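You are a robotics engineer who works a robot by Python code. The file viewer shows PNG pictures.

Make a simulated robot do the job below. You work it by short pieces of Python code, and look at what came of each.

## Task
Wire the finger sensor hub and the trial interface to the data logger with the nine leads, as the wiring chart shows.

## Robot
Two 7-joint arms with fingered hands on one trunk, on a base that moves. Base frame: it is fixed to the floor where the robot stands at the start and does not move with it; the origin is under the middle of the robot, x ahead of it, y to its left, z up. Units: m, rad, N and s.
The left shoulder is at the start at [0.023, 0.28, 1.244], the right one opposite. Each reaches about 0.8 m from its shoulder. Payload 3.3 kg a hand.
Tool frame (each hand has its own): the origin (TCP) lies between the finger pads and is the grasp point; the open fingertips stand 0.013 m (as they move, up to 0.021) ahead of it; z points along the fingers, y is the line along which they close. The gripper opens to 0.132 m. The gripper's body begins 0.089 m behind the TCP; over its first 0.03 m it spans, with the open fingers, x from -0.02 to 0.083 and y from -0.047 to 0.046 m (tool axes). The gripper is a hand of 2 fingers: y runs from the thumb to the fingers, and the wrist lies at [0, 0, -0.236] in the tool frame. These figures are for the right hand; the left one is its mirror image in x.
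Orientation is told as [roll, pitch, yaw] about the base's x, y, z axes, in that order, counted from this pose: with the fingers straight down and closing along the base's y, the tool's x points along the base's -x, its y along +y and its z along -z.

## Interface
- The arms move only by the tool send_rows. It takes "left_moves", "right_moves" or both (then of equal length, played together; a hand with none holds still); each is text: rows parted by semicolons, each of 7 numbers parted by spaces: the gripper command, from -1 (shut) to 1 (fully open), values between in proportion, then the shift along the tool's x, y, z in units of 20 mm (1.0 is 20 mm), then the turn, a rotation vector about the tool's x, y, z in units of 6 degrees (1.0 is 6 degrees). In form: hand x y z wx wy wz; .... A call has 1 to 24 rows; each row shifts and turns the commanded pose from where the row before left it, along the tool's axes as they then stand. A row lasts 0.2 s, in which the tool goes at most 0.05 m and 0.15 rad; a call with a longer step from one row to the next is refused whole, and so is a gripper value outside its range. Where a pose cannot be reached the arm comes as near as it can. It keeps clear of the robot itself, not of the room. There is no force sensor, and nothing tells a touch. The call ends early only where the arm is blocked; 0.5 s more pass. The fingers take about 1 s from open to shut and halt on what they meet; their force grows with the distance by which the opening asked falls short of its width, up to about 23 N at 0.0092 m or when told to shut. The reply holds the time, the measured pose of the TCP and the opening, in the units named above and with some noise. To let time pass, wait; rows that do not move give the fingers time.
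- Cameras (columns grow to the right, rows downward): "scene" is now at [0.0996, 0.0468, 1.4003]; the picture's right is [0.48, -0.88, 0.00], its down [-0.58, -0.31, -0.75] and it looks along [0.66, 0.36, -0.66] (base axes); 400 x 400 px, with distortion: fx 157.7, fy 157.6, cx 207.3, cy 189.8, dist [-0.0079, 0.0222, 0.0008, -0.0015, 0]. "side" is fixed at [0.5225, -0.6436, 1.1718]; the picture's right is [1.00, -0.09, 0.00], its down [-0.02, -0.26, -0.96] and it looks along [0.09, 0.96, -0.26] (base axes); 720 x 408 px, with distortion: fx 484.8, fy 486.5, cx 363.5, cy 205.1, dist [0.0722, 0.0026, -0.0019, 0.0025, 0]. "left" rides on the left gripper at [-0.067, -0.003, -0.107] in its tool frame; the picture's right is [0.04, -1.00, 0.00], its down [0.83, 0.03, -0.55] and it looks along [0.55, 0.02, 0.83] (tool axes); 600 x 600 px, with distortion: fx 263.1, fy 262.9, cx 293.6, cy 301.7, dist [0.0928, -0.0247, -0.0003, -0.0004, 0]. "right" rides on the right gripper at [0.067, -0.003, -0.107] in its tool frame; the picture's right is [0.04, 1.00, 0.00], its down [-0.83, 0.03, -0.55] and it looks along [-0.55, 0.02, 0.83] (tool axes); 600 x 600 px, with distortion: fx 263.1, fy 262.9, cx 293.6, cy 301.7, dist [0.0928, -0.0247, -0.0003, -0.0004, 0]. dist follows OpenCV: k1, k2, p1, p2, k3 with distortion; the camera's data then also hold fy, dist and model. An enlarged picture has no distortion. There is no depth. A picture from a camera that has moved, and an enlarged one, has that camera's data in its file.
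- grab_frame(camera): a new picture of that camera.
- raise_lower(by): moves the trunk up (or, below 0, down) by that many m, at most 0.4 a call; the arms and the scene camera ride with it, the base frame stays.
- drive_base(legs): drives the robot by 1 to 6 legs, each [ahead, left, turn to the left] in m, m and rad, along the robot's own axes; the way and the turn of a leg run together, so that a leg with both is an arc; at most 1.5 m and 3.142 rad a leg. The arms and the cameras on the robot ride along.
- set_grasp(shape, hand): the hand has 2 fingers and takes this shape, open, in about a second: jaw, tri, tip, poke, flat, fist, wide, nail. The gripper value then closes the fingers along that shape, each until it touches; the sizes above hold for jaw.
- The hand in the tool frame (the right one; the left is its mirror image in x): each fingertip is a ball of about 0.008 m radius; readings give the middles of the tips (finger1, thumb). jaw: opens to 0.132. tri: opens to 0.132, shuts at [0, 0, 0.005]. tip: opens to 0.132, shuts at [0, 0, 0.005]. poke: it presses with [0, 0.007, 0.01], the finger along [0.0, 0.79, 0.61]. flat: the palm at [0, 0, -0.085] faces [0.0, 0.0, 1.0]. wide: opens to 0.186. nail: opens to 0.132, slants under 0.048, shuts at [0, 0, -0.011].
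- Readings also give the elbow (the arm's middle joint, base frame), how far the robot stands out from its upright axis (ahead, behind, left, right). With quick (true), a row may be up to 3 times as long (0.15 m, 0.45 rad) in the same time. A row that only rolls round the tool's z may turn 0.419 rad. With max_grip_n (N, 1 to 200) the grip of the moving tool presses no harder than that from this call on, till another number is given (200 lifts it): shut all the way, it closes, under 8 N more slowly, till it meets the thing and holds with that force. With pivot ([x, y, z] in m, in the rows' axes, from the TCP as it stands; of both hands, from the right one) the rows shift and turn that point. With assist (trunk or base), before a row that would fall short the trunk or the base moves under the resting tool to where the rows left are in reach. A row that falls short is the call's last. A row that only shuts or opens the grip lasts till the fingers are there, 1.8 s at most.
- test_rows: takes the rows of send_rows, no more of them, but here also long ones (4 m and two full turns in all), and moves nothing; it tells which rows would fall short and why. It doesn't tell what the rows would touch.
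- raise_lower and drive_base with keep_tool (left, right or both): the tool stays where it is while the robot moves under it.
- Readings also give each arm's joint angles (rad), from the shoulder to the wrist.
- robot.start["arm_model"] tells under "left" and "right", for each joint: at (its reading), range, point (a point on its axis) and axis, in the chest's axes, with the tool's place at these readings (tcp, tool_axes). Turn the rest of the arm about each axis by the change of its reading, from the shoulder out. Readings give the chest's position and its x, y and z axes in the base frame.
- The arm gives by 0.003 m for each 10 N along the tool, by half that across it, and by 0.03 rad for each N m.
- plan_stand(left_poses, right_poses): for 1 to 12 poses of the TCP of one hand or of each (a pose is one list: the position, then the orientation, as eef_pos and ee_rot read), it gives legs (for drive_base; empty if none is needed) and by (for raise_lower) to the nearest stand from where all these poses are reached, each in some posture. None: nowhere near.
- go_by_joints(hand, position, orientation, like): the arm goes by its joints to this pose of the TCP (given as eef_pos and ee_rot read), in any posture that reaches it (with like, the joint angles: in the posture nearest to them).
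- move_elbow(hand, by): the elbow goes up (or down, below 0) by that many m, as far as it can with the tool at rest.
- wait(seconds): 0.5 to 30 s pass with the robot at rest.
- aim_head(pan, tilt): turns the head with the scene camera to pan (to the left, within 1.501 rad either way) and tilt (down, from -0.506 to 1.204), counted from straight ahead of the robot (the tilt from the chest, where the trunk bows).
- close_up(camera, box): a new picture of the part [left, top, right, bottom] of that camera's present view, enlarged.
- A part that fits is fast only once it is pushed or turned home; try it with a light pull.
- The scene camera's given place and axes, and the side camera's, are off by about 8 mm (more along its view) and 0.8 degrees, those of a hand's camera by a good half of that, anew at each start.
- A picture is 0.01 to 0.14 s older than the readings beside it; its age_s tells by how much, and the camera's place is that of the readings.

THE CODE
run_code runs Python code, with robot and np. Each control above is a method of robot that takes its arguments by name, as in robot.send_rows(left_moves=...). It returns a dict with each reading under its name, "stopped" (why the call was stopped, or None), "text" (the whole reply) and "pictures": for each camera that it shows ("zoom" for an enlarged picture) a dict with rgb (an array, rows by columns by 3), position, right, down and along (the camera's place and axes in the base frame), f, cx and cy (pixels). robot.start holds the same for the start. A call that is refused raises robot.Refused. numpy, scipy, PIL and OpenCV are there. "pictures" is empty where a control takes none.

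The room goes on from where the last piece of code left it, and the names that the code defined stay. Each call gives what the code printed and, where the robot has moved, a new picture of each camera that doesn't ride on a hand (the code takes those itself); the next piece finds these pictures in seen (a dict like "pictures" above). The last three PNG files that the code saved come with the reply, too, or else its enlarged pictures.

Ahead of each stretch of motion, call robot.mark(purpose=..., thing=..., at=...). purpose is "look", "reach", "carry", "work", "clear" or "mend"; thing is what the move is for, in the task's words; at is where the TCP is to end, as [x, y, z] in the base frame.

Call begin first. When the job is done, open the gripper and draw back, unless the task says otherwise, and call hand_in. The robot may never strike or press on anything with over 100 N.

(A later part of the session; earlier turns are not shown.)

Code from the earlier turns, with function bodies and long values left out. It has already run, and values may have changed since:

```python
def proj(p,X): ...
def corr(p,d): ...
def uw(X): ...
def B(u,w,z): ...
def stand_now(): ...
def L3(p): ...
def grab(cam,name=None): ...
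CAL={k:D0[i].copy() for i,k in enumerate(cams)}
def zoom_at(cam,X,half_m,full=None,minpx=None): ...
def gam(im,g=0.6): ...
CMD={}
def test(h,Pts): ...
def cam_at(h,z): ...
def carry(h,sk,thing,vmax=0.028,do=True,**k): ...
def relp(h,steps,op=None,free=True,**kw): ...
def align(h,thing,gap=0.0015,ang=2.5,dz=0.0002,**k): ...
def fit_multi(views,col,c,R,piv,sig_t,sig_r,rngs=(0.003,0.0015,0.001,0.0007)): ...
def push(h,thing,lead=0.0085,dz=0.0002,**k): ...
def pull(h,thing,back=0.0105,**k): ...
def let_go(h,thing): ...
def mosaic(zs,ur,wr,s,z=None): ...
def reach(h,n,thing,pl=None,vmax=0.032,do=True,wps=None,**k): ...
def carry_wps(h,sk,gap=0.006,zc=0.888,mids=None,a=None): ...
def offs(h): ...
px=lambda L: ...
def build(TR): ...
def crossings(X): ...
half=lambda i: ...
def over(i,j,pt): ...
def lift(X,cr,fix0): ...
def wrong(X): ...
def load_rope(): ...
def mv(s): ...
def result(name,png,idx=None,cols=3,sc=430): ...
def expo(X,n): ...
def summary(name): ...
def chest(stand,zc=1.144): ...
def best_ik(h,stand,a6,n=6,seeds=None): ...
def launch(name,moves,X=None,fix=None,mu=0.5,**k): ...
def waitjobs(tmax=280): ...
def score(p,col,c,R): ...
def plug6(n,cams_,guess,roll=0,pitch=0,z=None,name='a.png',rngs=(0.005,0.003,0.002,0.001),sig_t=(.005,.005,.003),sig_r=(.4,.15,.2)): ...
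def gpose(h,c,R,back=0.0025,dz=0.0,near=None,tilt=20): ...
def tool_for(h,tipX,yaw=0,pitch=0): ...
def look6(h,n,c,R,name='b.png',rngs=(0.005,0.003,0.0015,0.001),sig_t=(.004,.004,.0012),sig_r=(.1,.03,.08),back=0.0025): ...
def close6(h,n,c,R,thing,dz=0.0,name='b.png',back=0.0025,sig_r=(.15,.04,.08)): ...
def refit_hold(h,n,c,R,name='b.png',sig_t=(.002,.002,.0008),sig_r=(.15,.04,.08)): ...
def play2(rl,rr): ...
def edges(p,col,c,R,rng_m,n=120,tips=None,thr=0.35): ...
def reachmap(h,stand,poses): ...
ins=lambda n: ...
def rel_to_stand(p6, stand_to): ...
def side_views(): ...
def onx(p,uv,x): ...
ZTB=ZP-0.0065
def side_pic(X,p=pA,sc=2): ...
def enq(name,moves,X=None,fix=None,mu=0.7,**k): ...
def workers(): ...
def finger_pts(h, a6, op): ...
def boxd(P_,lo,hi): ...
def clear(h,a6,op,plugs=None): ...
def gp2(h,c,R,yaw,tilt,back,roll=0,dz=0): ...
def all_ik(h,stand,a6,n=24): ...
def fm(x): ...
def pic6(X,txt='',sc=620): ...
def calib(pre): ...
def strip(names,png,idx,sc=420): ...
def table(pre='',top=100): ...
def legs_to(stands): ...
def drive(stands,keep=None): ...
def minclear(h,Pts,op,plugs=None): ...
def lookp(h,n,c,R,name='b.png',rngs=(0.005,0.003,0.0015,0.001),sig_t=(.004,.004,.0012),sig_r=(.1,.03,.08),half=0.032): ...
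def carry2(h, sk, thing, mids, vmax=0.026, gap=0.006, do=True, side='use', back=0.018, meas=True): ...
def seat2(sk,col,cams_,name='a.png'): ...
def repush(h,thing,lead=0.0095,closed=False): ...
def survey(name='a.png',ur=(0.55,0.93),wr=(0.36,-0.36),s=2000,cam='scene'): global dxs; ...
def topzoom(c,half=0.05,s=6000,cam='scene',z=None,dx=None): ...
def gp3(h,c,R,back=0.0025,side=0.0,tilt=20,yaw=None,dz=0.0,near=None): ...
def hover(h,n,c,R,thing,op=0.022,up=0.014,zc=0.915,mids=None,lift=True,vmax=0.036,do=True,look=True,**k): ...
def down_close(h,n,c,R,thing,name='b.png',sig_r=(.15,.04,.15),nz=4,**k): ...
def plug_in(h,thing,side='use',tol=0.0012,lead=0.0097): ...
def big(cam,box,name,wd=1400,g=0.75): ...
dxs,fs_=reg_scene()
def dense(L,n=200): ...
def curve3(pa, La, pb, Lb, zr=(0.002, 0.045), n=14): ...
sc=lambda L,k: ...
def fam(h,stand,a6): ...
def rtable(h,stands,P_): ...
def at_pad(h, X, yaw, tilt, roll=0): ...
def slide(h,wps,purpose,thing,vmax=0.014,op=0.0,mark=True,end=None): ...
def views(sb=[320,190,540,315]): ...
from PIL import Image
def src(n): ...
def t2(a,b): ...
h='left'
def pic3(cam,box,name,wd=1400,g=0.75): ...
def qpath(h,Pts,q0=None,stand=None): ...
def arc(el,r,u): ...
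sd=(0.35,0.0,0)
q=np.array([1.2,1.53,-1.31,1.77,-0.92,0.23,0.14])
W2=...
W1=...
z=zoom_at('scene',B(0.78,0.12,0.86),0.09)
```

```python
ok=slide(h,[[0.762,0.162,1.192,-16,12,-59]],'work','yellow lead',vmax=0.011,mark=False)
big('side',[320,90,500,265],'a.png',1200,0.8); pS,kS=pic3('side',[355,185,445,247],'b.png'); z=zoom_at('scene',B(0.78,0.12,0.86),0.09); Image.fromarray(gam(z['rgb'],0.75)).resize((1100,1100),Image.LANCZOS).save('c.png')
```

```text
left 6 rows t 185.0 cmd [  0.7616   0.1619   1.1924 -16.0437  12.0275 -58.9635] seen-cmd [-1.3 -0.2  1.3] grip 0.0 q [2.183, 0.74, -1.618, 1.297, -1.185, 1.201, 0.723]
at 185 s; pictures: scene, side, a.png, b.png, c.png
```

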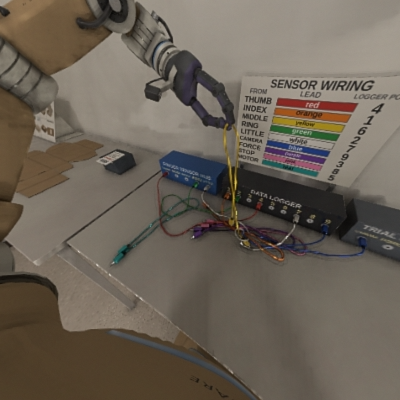

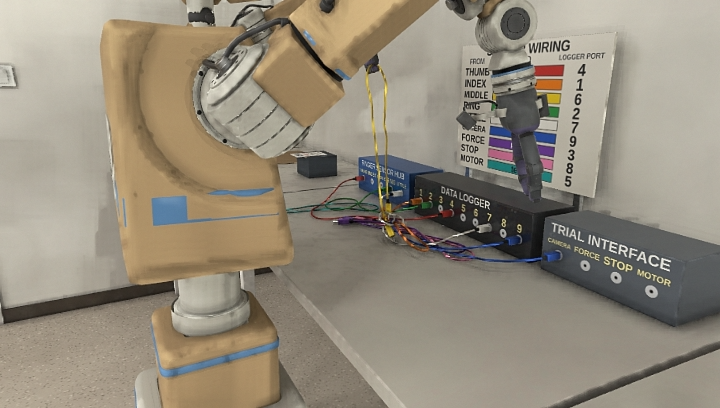

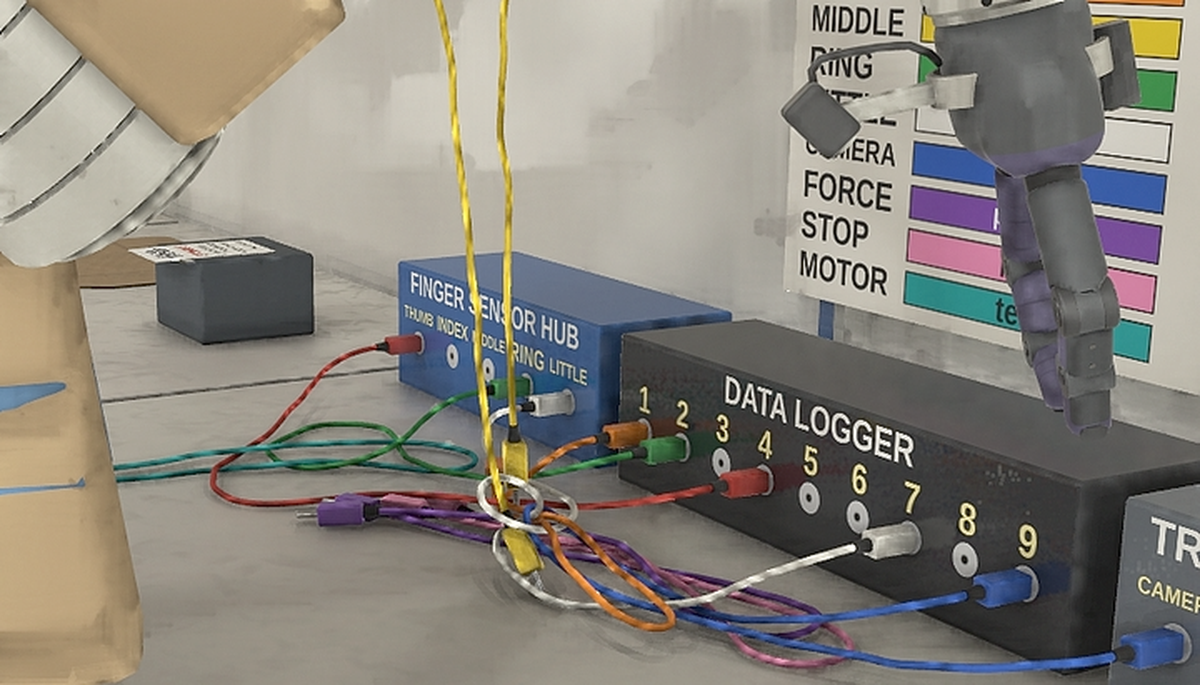

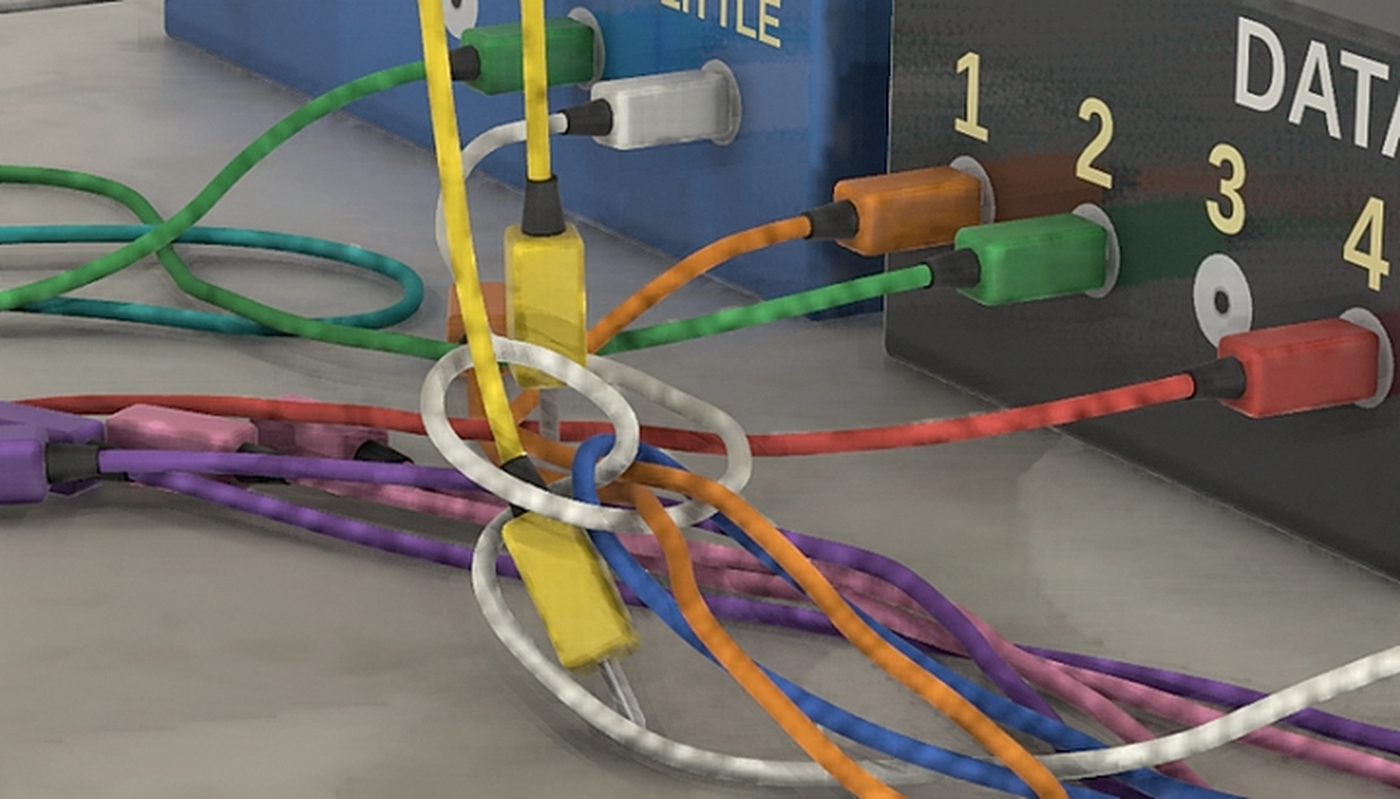

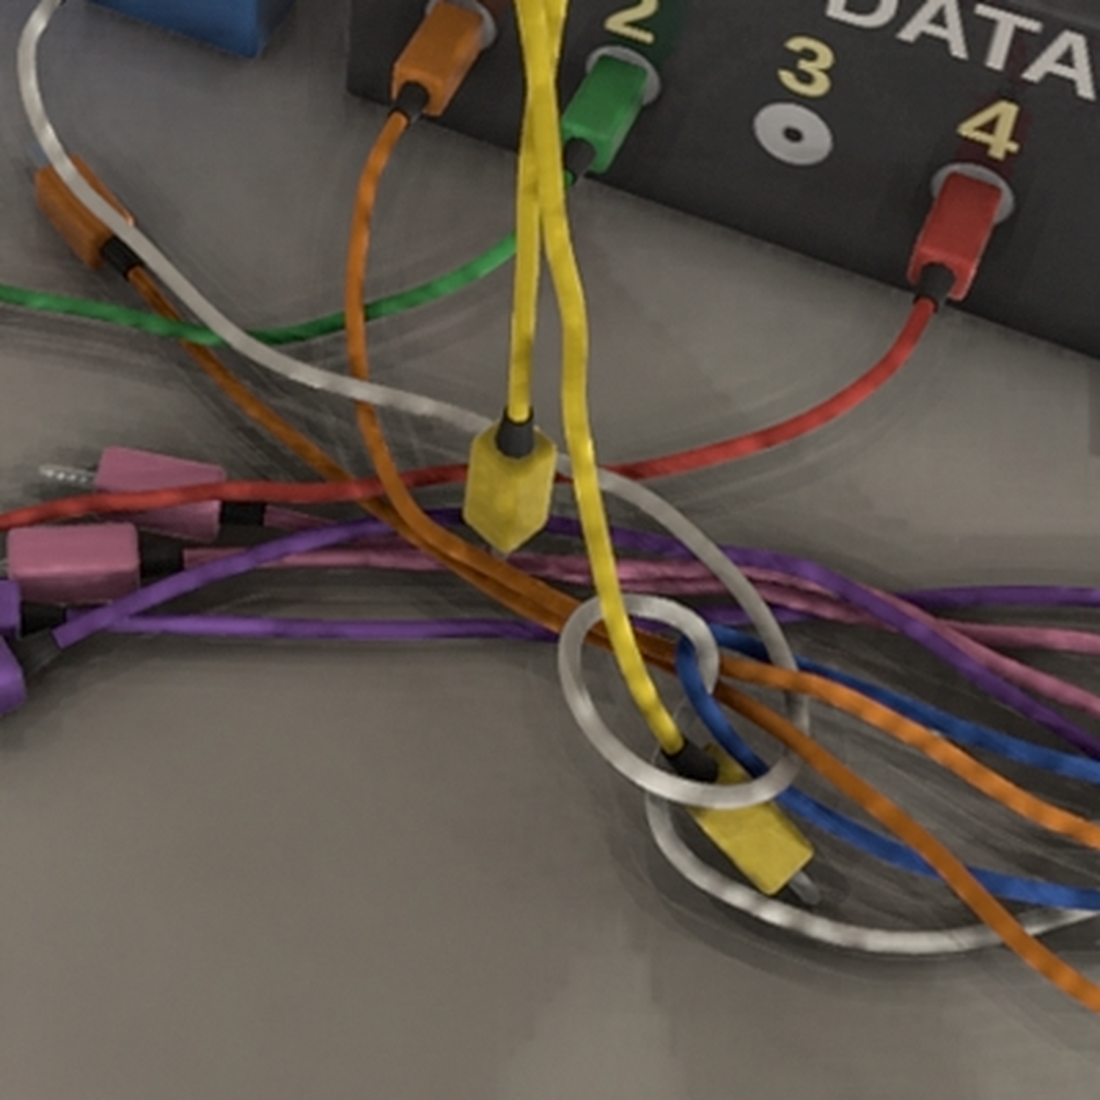

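```python
pS,kS=pic3('side',[372,210,412,246],'a.png',1200); 
fs_=grab('scene'); p_=corr(corr(fs_,CAL['c']),dxs); uv=proj(p_,B(0.76,0.10,0.855))[0]; print(uv)
pC,kC=pic3('scene',[uv[0]-15,uv[1]-15,uv[0]+15,uv[1]+15],'b.png',1100)
z=zoom_at('left',B(0.76,0.10,0.855),0.06)
Image.fromarray(gam((z or grab('left'))['rgb'],0.7)).resize((1000,1000),Image.LANCZOS).save('c.png')
cY2,RY2=plug6('Y2',[('side',None),('scene',dxs)],(0.755,0.085,-105),pitch=-48,roll=45,z=ZTB+0.022,name=None,sig_r=(.6,.3,.3))
```

```text
[237.9436 233.5858]
Y2 [0.7504 0.0726 0.8459] dz 14.3 ypr [-78.3 -50.5  46.3] [131, 78]
at 185 s; pictures: a.png, b.png, c.png
```

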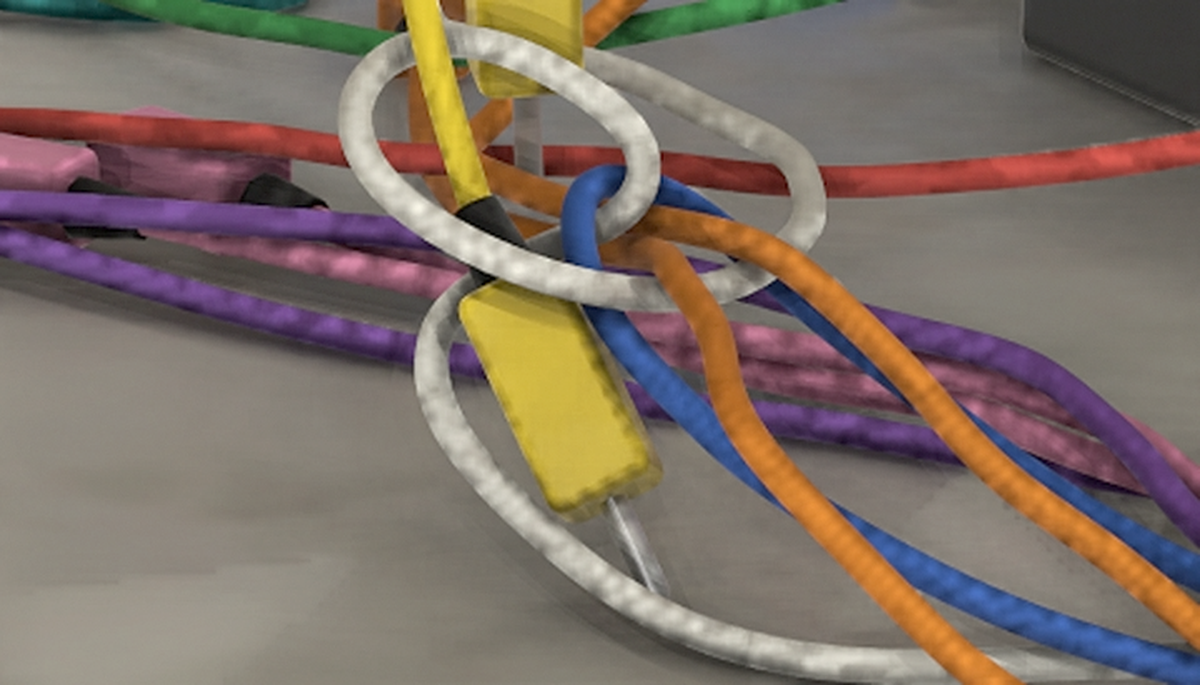

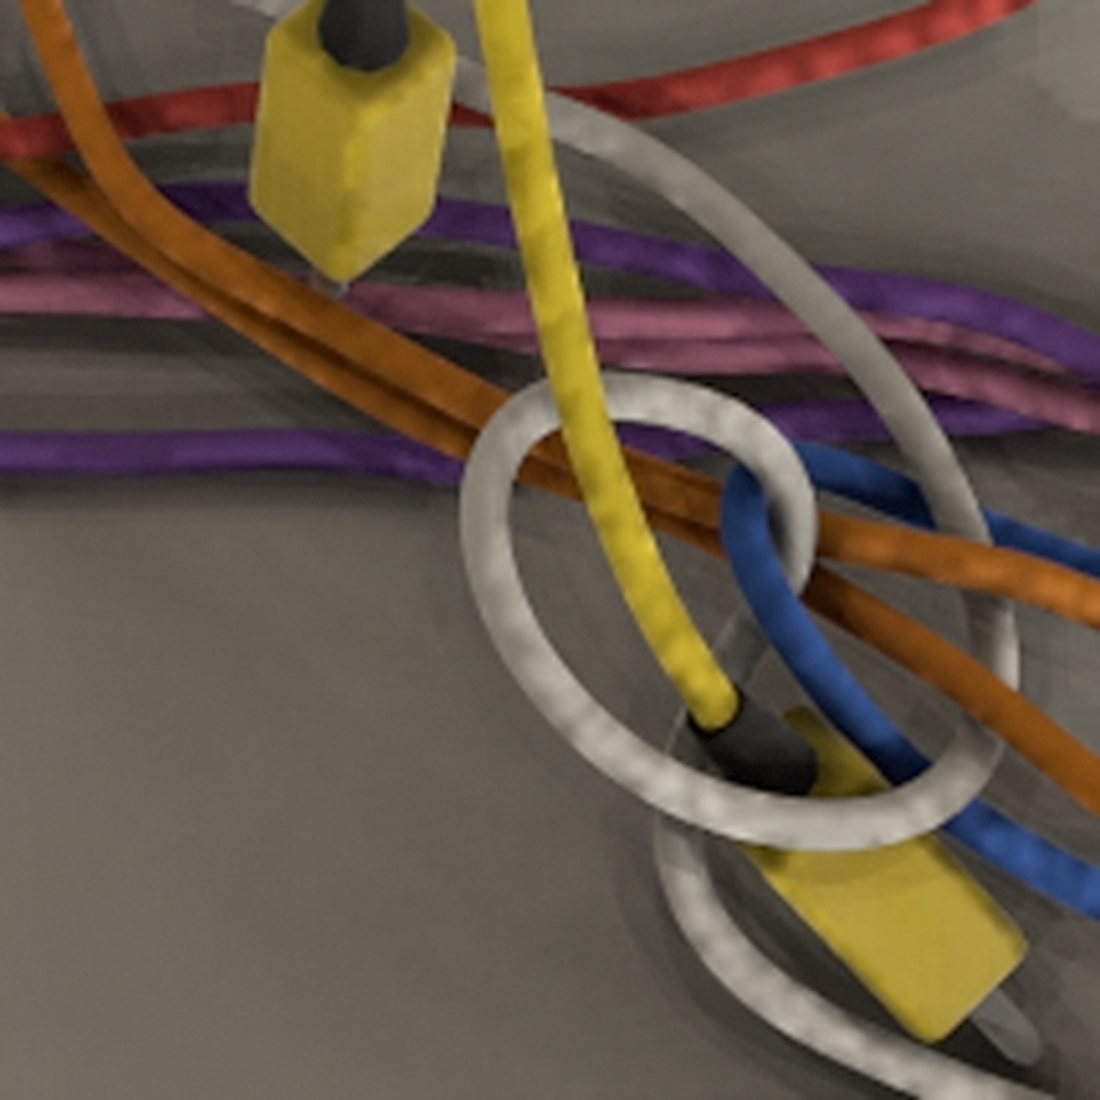

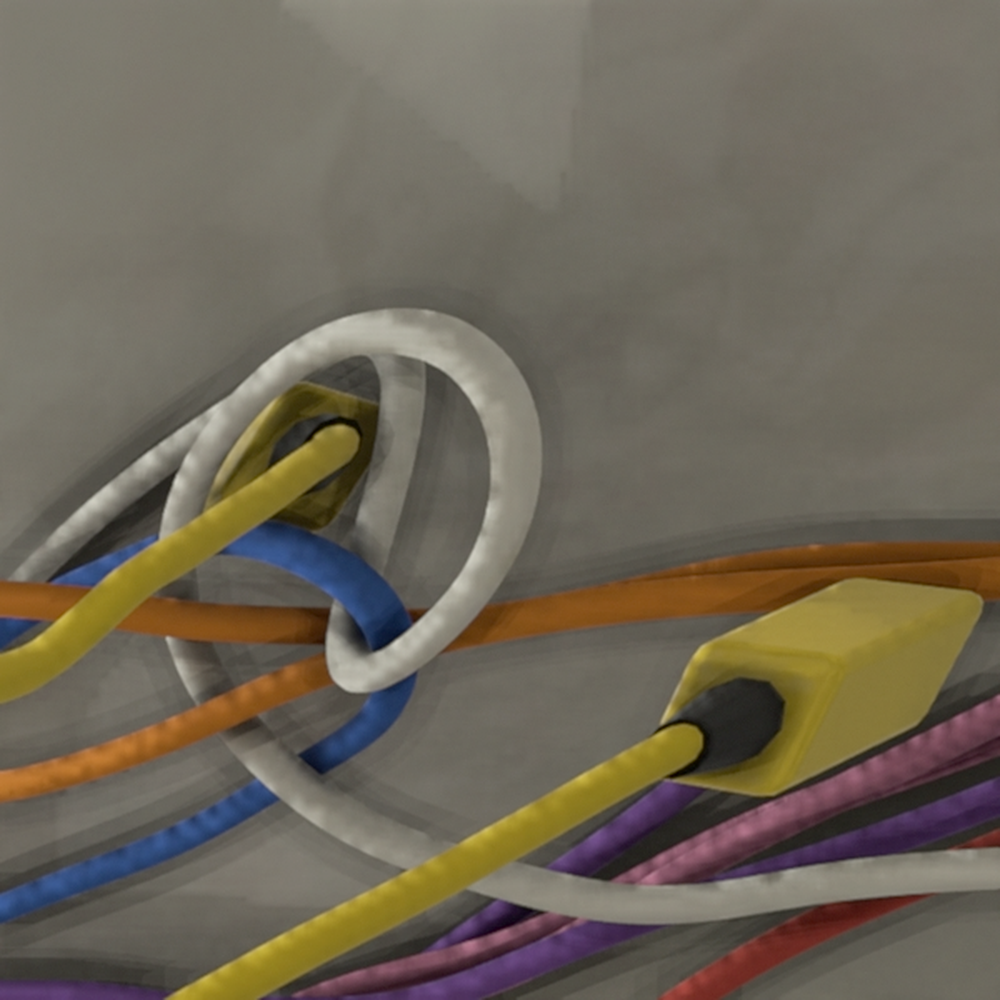

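```python
A_=lambda L,k:np.array(L,float)*k
parts={'front':([(815,210),(780,260),(700,287),(620,292),(520,265),(420,215),(360,145)],[(940,470),(990,620),(990,730),(930,810),(830,828),(700,795),(560,690),(490,550),(500,450)]),
'back':([(355,90),(400,48),(460,38),(540,65),(620,115),(645,165)],[(560,690),(490,550),(500,450),(590,395),(700,405),(780,470),(795,550),(760,620)]),
'desc':([(620,215),(560,245),(470,285),(432,340),(430,390),(470,470),(560,550)],[(780,470),(795,550),(760,620),(700,700),(675,800),(685,900),(760,1000),(900,1080)]),
'blue':([(620,178),(582,200),(580,260),(610,330),(680,410),(760,480)],[(800,460),(750,480),(745,540),(800,640),(900,760),(1000,840),(1095,895)])}
C3={}
for k,(a,b) in parts.items():
    C3[k]=curve3(pS,A_(a,kS),pC,A_(b,kC),zr=(0.002,0.075),n=9); print(k); print((C3[k]*[1000,1000,1000,1]).round(1))
rear=cY2-0.014*RY2[:,0]
for s1 in (1,-1):
    for s2 in (1,-1): print('corner',((uw(rear+0.0065*(s1*RY2[:,1]+s2*RY2[:,2]))-[0,0,ZTB])*1000).round(1))
```

```text
front
[[785.1  74.1  36.8  18.8]
 [779.   72.6  31.7   0.4]
 [765.7  64.7  33.2   1.3]
 [755.9  63.3  34.1   1.7]
 [776.6 112.8  18.2   0.7]
 [766.4 110.5  23.    0.8]
 [738.4  76.3  39.8   0.1]
 [743.4  97.8  37.7   0.4]
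 [734.3  91.1  47.3   1.3]]
back
[[739.2 101.2  50.6   0.7]
 [746.1 106.4  52.4   0.5]
 [752.3 107.5  53.3   0.5]
 [743.3  81.4  61.1   0.6]
 [749.   81.6  58.7   1.1]
 [755.   82.4  55.4   0.6]
 [768.6  96.4  47.3   0.3]
 [770.5  92.1  44.6   0.1]
 [769.8  86.9  41.    0.5]]
desc
[[764.7  83.8  36.5   1. ]
 [758.   84.8  33.8   0.2]
 [751.4  86.8  31.7   1.2]
 [743.9  85.6  29.    0.5]
 [738.8  82.7  23.9   0.3]
 [737.2  78.   18.2   0.4]
 [736.2  68.9  14.6   0.3]
 [750.8  83.9   2.3   0.2]
 [743.4  60.4   6.2  10.2]]
blue
[[767.7  88.9  39.2   1.3]
 [759.8  84.5  38.3   0.5]
 [752.8  73.   36.5   0.2]
 [750.6  65.6  33.2   2.4]
 [754.3  66.2  27.5   2.8]
 [756.1  62.2  23.9   0.1]
 [755.5  53.4  22.4   0.2]
 [779.5  84.3   5.6   0.1]
 [782.9  81.5   2.    9.2]]
corner [749.8  74.3  37.4]
corner [757.6  83.   31.7]
corner [739.6  79.6  31.5]
corner [747.4  88.3  25.7]
at 185 s; pictures: none, as the robot has not moved
```

```python
def knotviews(c=(0.76,0.08,0.86),sb=[355,185,445,262]):
    global pS,kS
    pS,kS=pic3('side',sb,'a.png',1200)
    z=zoom_at('scene',B(*c),0.08); Image.fromarray(gam(z['rgb'],0.75)).resize((900,900),Image.LANCZOS).save('b.png')
    z=zoom_at('left',B(*c),0.07); Image.fromarray(gam((z or grab('left'))['rgb'],0.7)).resize((900,900),Image.LANCZOS).save('c.png')
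ok=slide(h,[[0.760,0.085,1.203,-16,10,-60],[0.755,0.0,1.199,-16,8,-60]],'work','yellow lead',vmax=0.024,mark=False)
knotviews()
```

```text
left 8 rows t 188.0 cmd [  0.7549   0.0003   1.1992 -16.0213   8.1037 -60.0127] seen-cmd [-0.4  0.9  0.5] grip 0.0 q [1.984, 0.422, -1.267, 1.326, -1.068, 0.862, 1.119]
at 190 s; pictures: scene, side, a.png, b.png, c.png
```

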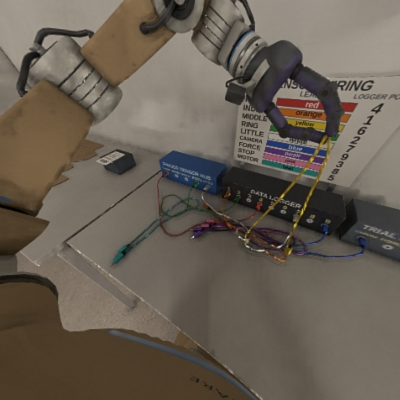

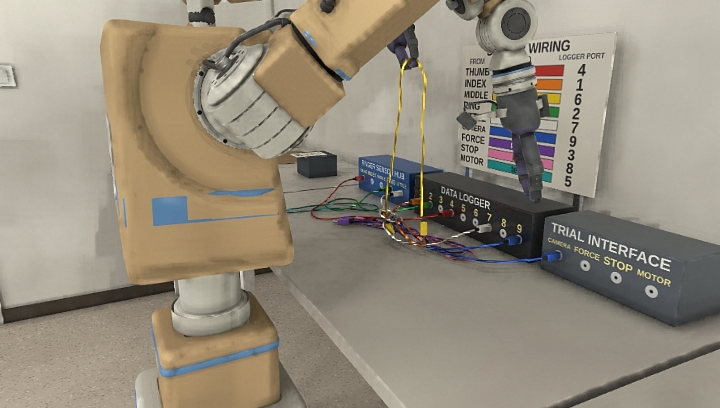

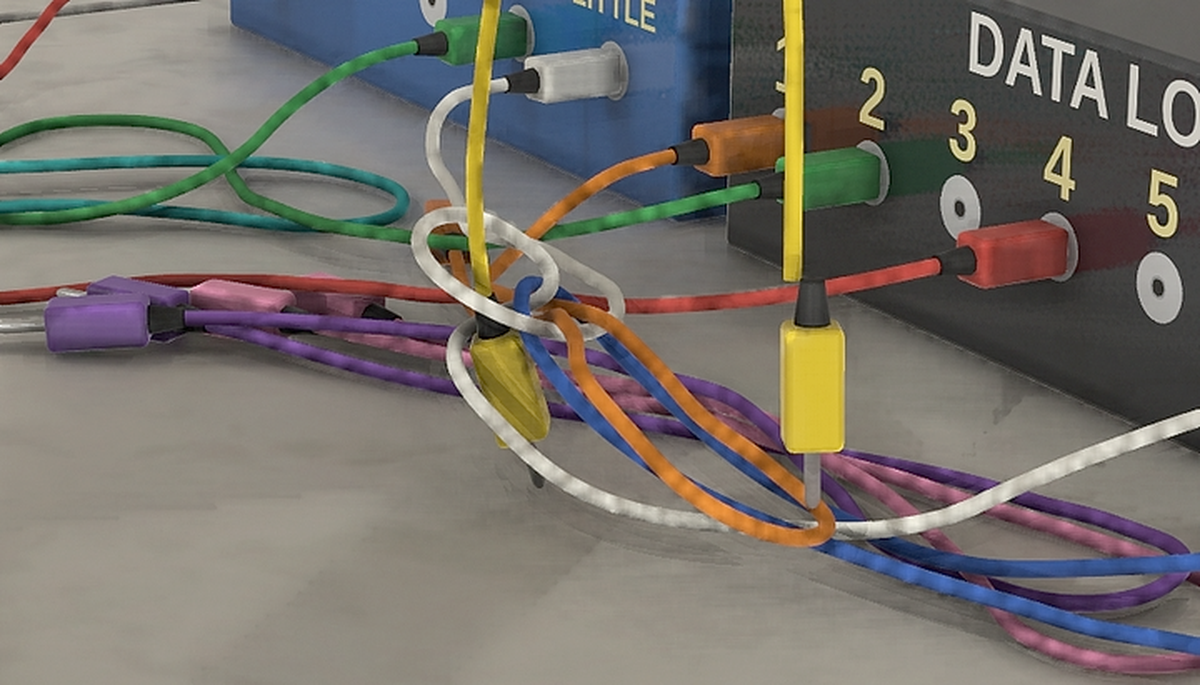

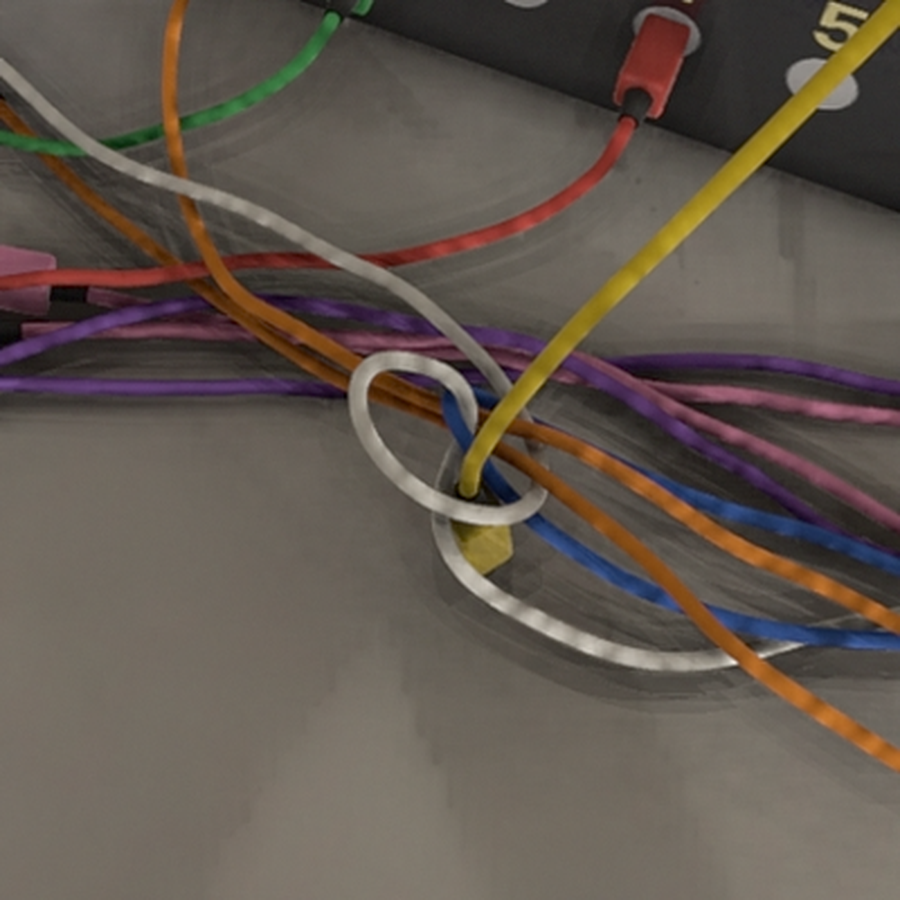

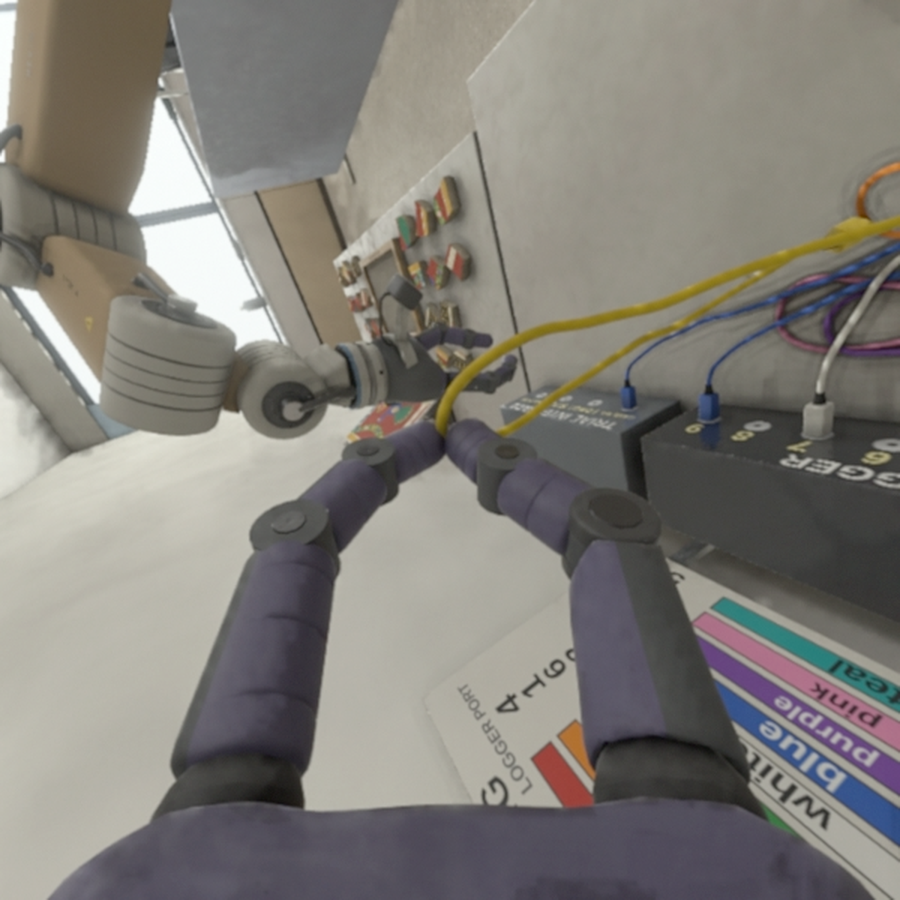

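```python
def knot2(c):
    global pS,kS,pC,kC
    p_=corr(grab('side'),CAL['s']); uv=proj(p_,B(*c))[0]
    pS,kS=pic3('side',[uv[0]-20,uv[1]-18,uv[0]+20,uv[1]+18],'a.png',1400)
    fs_=grab('scene'); p_=corr(corr(fs_,CAL['c']),dxs); uv=proj(p_,B(*c))[0]
    pC,kC=pic3('scene',[uv[0]-13,uv[1]-13,uv[0]+13,uv[1]+13],'b.png',1100)
knot2((0.75,0.075,0.862))
cY2,RY2=plug6('Y2',[('side',None),('scene',dxs)],(0.750,0.068,-60),pitch=-70,roll=45,z=ZTB+0.028,name='c.png',sig_r=(.9,.5,.5))
rear=cY2-0.014*RY2[:,0]; print(uw(RY2[:,0]).round(2))
for s1 in (1,-1):
    for s2 in (1,-1): print('corner',((uw(rear+0.0065*(s1*RY2[:,1]+s2*RY2[:,2]))-[0,0,ZTB])*1000).round(1))
```

```text
Y2 [0.748  0.0679 0.8523] dz 20.7 ypr [  7.6 -62.4 123.6] [111, 122]
[ 0.46  0.06 -0.89]
corner [744.3  58.3  40.4]
corner [749.2  69.9  43.8]
corner [733.9  64.2  35.4]
corner [738.7  75.8  38.8]
at 197 s; pictures: a.png, b.png, c.png
```

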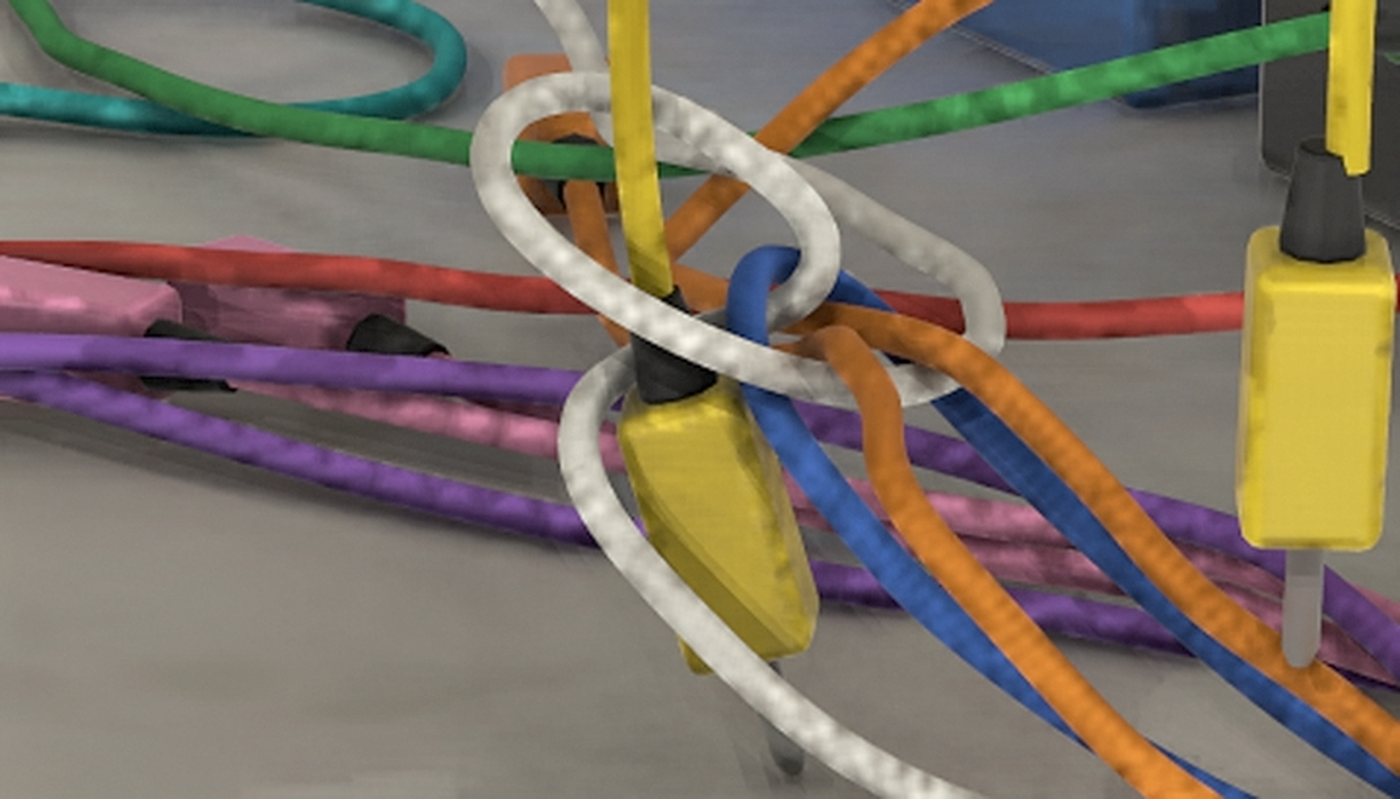

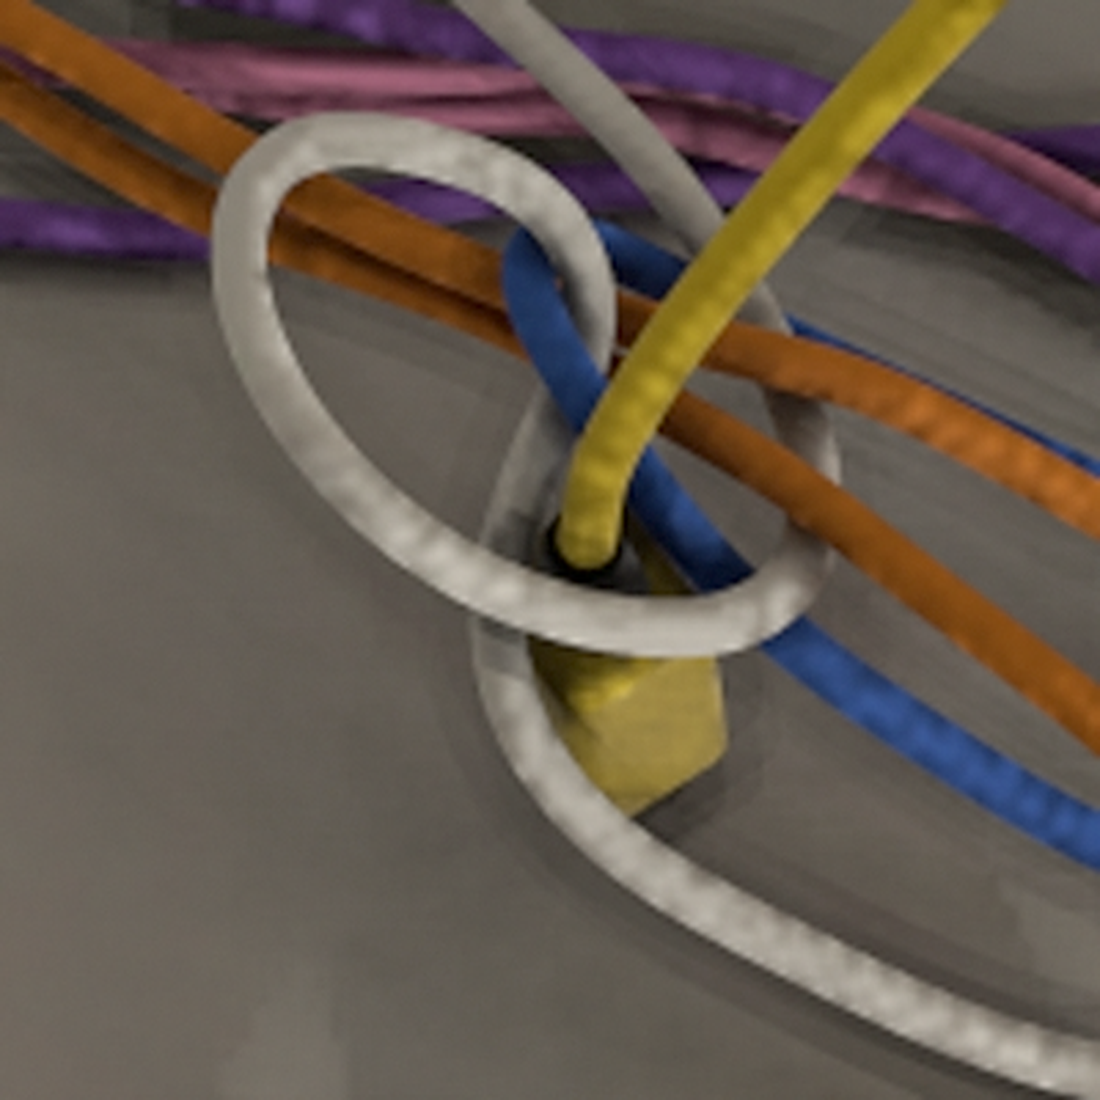

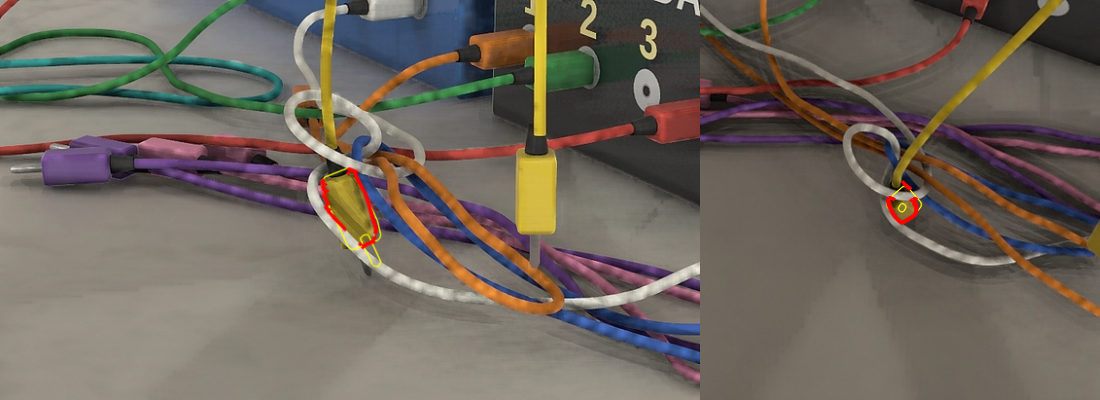

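```python
WX=[[0.715,0.06,1.20,-16,8,-59],[0.682,0.135,1.183,-16,8,-56],[0.688,0.20,1.153,-15,10,-52],[0.735,0.31,1.09,-13,18,-42]]
qpath('left',WX+[[0.79,0.40,0.99,-9,24,-30],[0.82,0.44,0.91,-5,24,-22]])
ok=slide(h,WX,'carry','yellow lead',vmax=0.024,end=[0.82,0.44,0.87])
big('side',[300,100,480,265],'a.png',1200,0.8); pS,kS=pic3('side',[345,195,435,257],'c.png',1200); survey('b.png')
```

```text
[  0.715   0.06    1.2   -16.      8.    -59.   ] e 0.0 q [ 2.03  0.68 -1.32  1.6  -0.96  0.93  1.26] m 0.5 elbow [0.6  0.44 1.25]
[  0.682   0.135   1.183 -16.      8.    -56.   ] e 0.0 q [ 2.11  0.93 -1.4   1.78 -0.99  1.03  1.21] m 0.48 elbow [0.55 0.49 1.24]
[  0.688   0.2     1.153 -15.     10.    -52.   ] e 0.0 q [ 2.25  1.05 -1.62  1.77 -1.11  1.08  0.94] m 0.35 elbow [0.52 0.51 1.24]
[  0.735   0.31    1.09  -13.     18.    -42.   ] e 0.0 q [ 2.41  1.1  -1.99  1.56 -1.32  0.99  0.35] m 0.14 elbow [0.5  0.52 1.25]
[  0.79   0.4    0.99  -9.    24.   -30.  ] e 0.0 q [ 2.14  1.2  -1.92  1.42 -1.27  0.66  0.1 ] m 0.2 elbow [0.5  0.54 1.2 ]
[  0.82   0.44   0.91  -5.    24.   -22.  ] e 0.0 q [ 1.84  1.2  -1.78  1.36 -1.13  0.43  0.1 ] m 0.33 elbow [0.51 0.54 1.17]
left 17 rows t 204.7 cmd [  0.735    0.3095   1.0902 -13.0558  17.922  -41.9545] seen-cmd [-0.  -1.6  0.6] grip 0.0 q [2.461, 1.098, -2.049, 1.595, -1.271, 1.002, 0.403]
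scene reg 7 [ 0.1  0.4 -0.  -0.3 -1.   0.9]
at 205 s; pictures: scene, side, a.png, c.png, b.png
```

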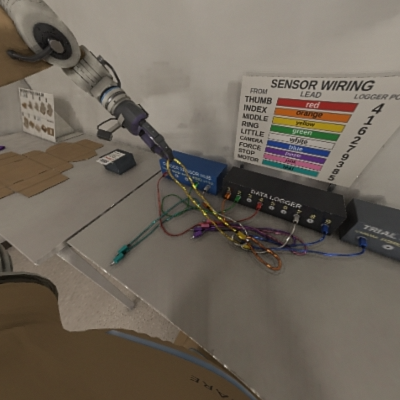

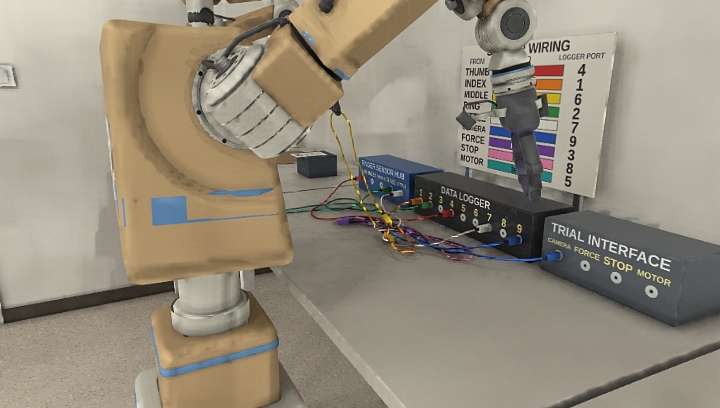

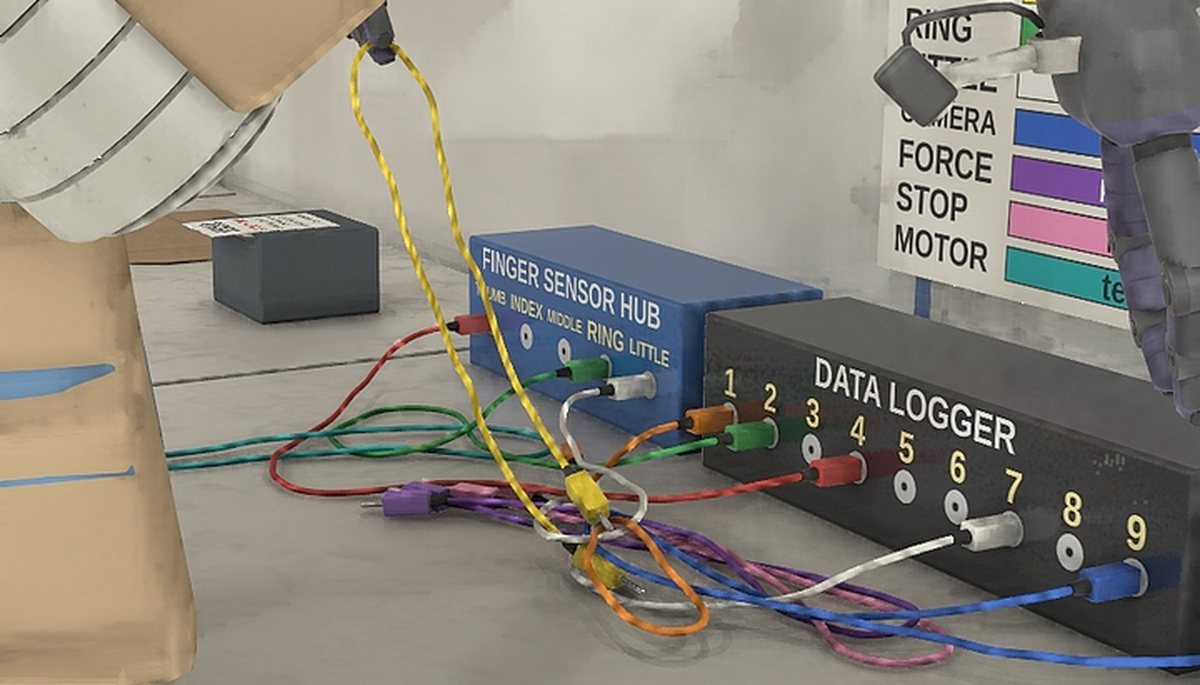

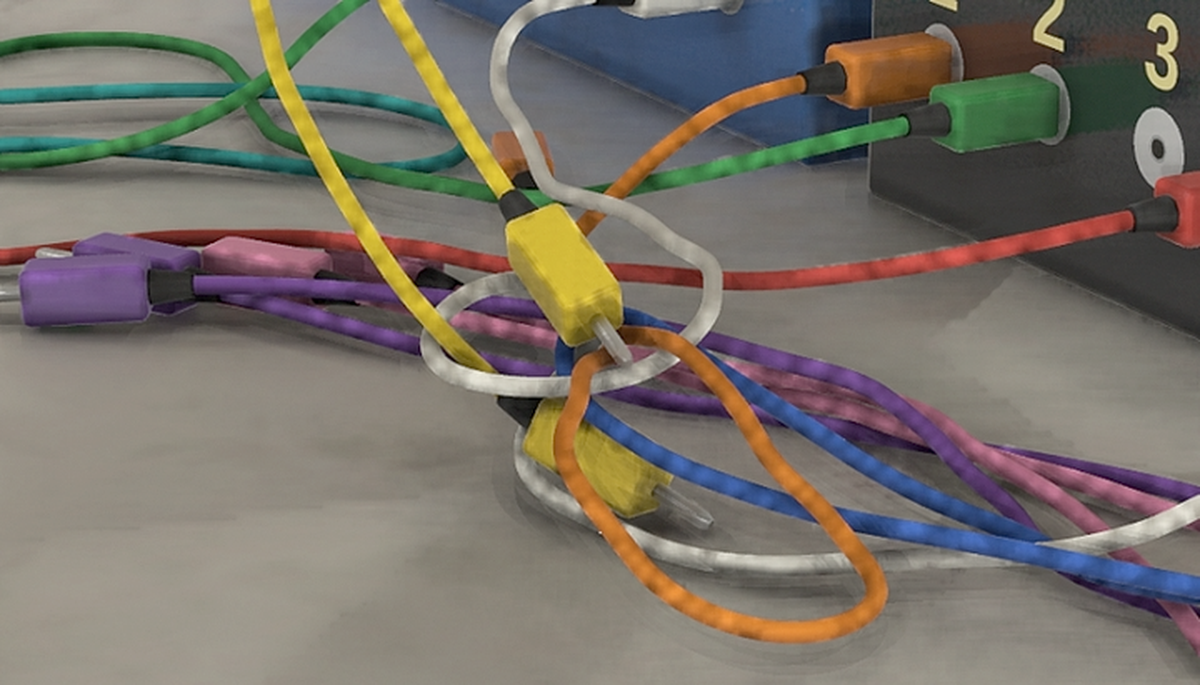

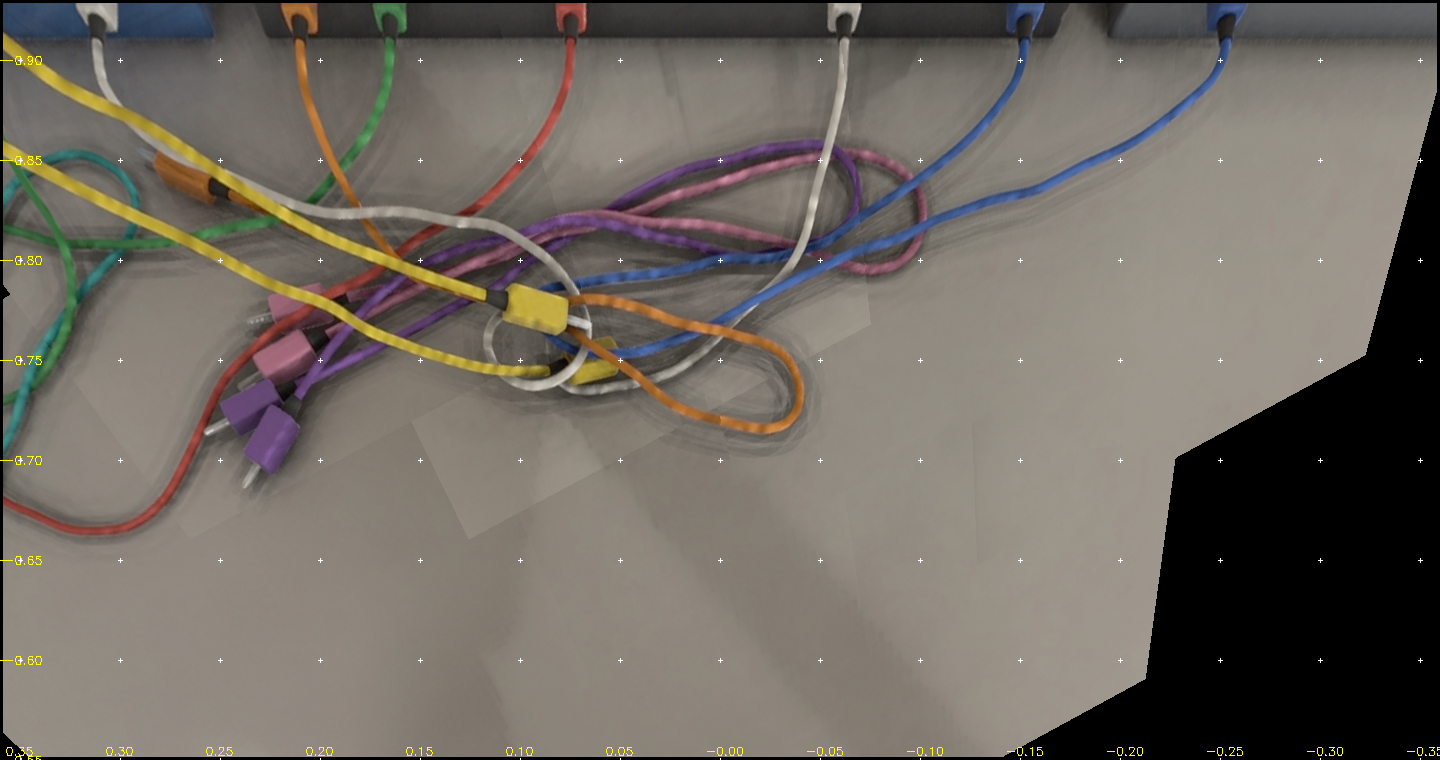

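```python
ok=slide(h,[[0.785,0.395,1.01,-9,24,-31],[0.818,0.445,0.925,-5,24,-23]],'carry','yellow lead',vmax=0.02,mark=False)
pS,kS=pic3('side',[345,185,445,257],'a.png',1300); survey('b.png')
z=zoom_at('left',B(0.78,0.11,0.86),0.09); Image.fromarray(gam((z or grab('left'))['rgb'],0.7)).resize((900,900),Image.LANCZOS).save('c.png')
```

```text
left 13 rows t 207.7 cmd [  0.8176   0.4448   0.9246  -5.0333  24.0091 -23.0815] seen-cmd [-1.4 -0.5 -1.4] grip 0.0 q [2.142, 1.187, -2.173, 1.41, -1.0, 0.553, 0.178]
scene reg 7 [ 0.1  0.4  0.  -0.3 -0.9  0.9]
at 208 s; pictures: scene, side, a.png, b.png, c.png
```

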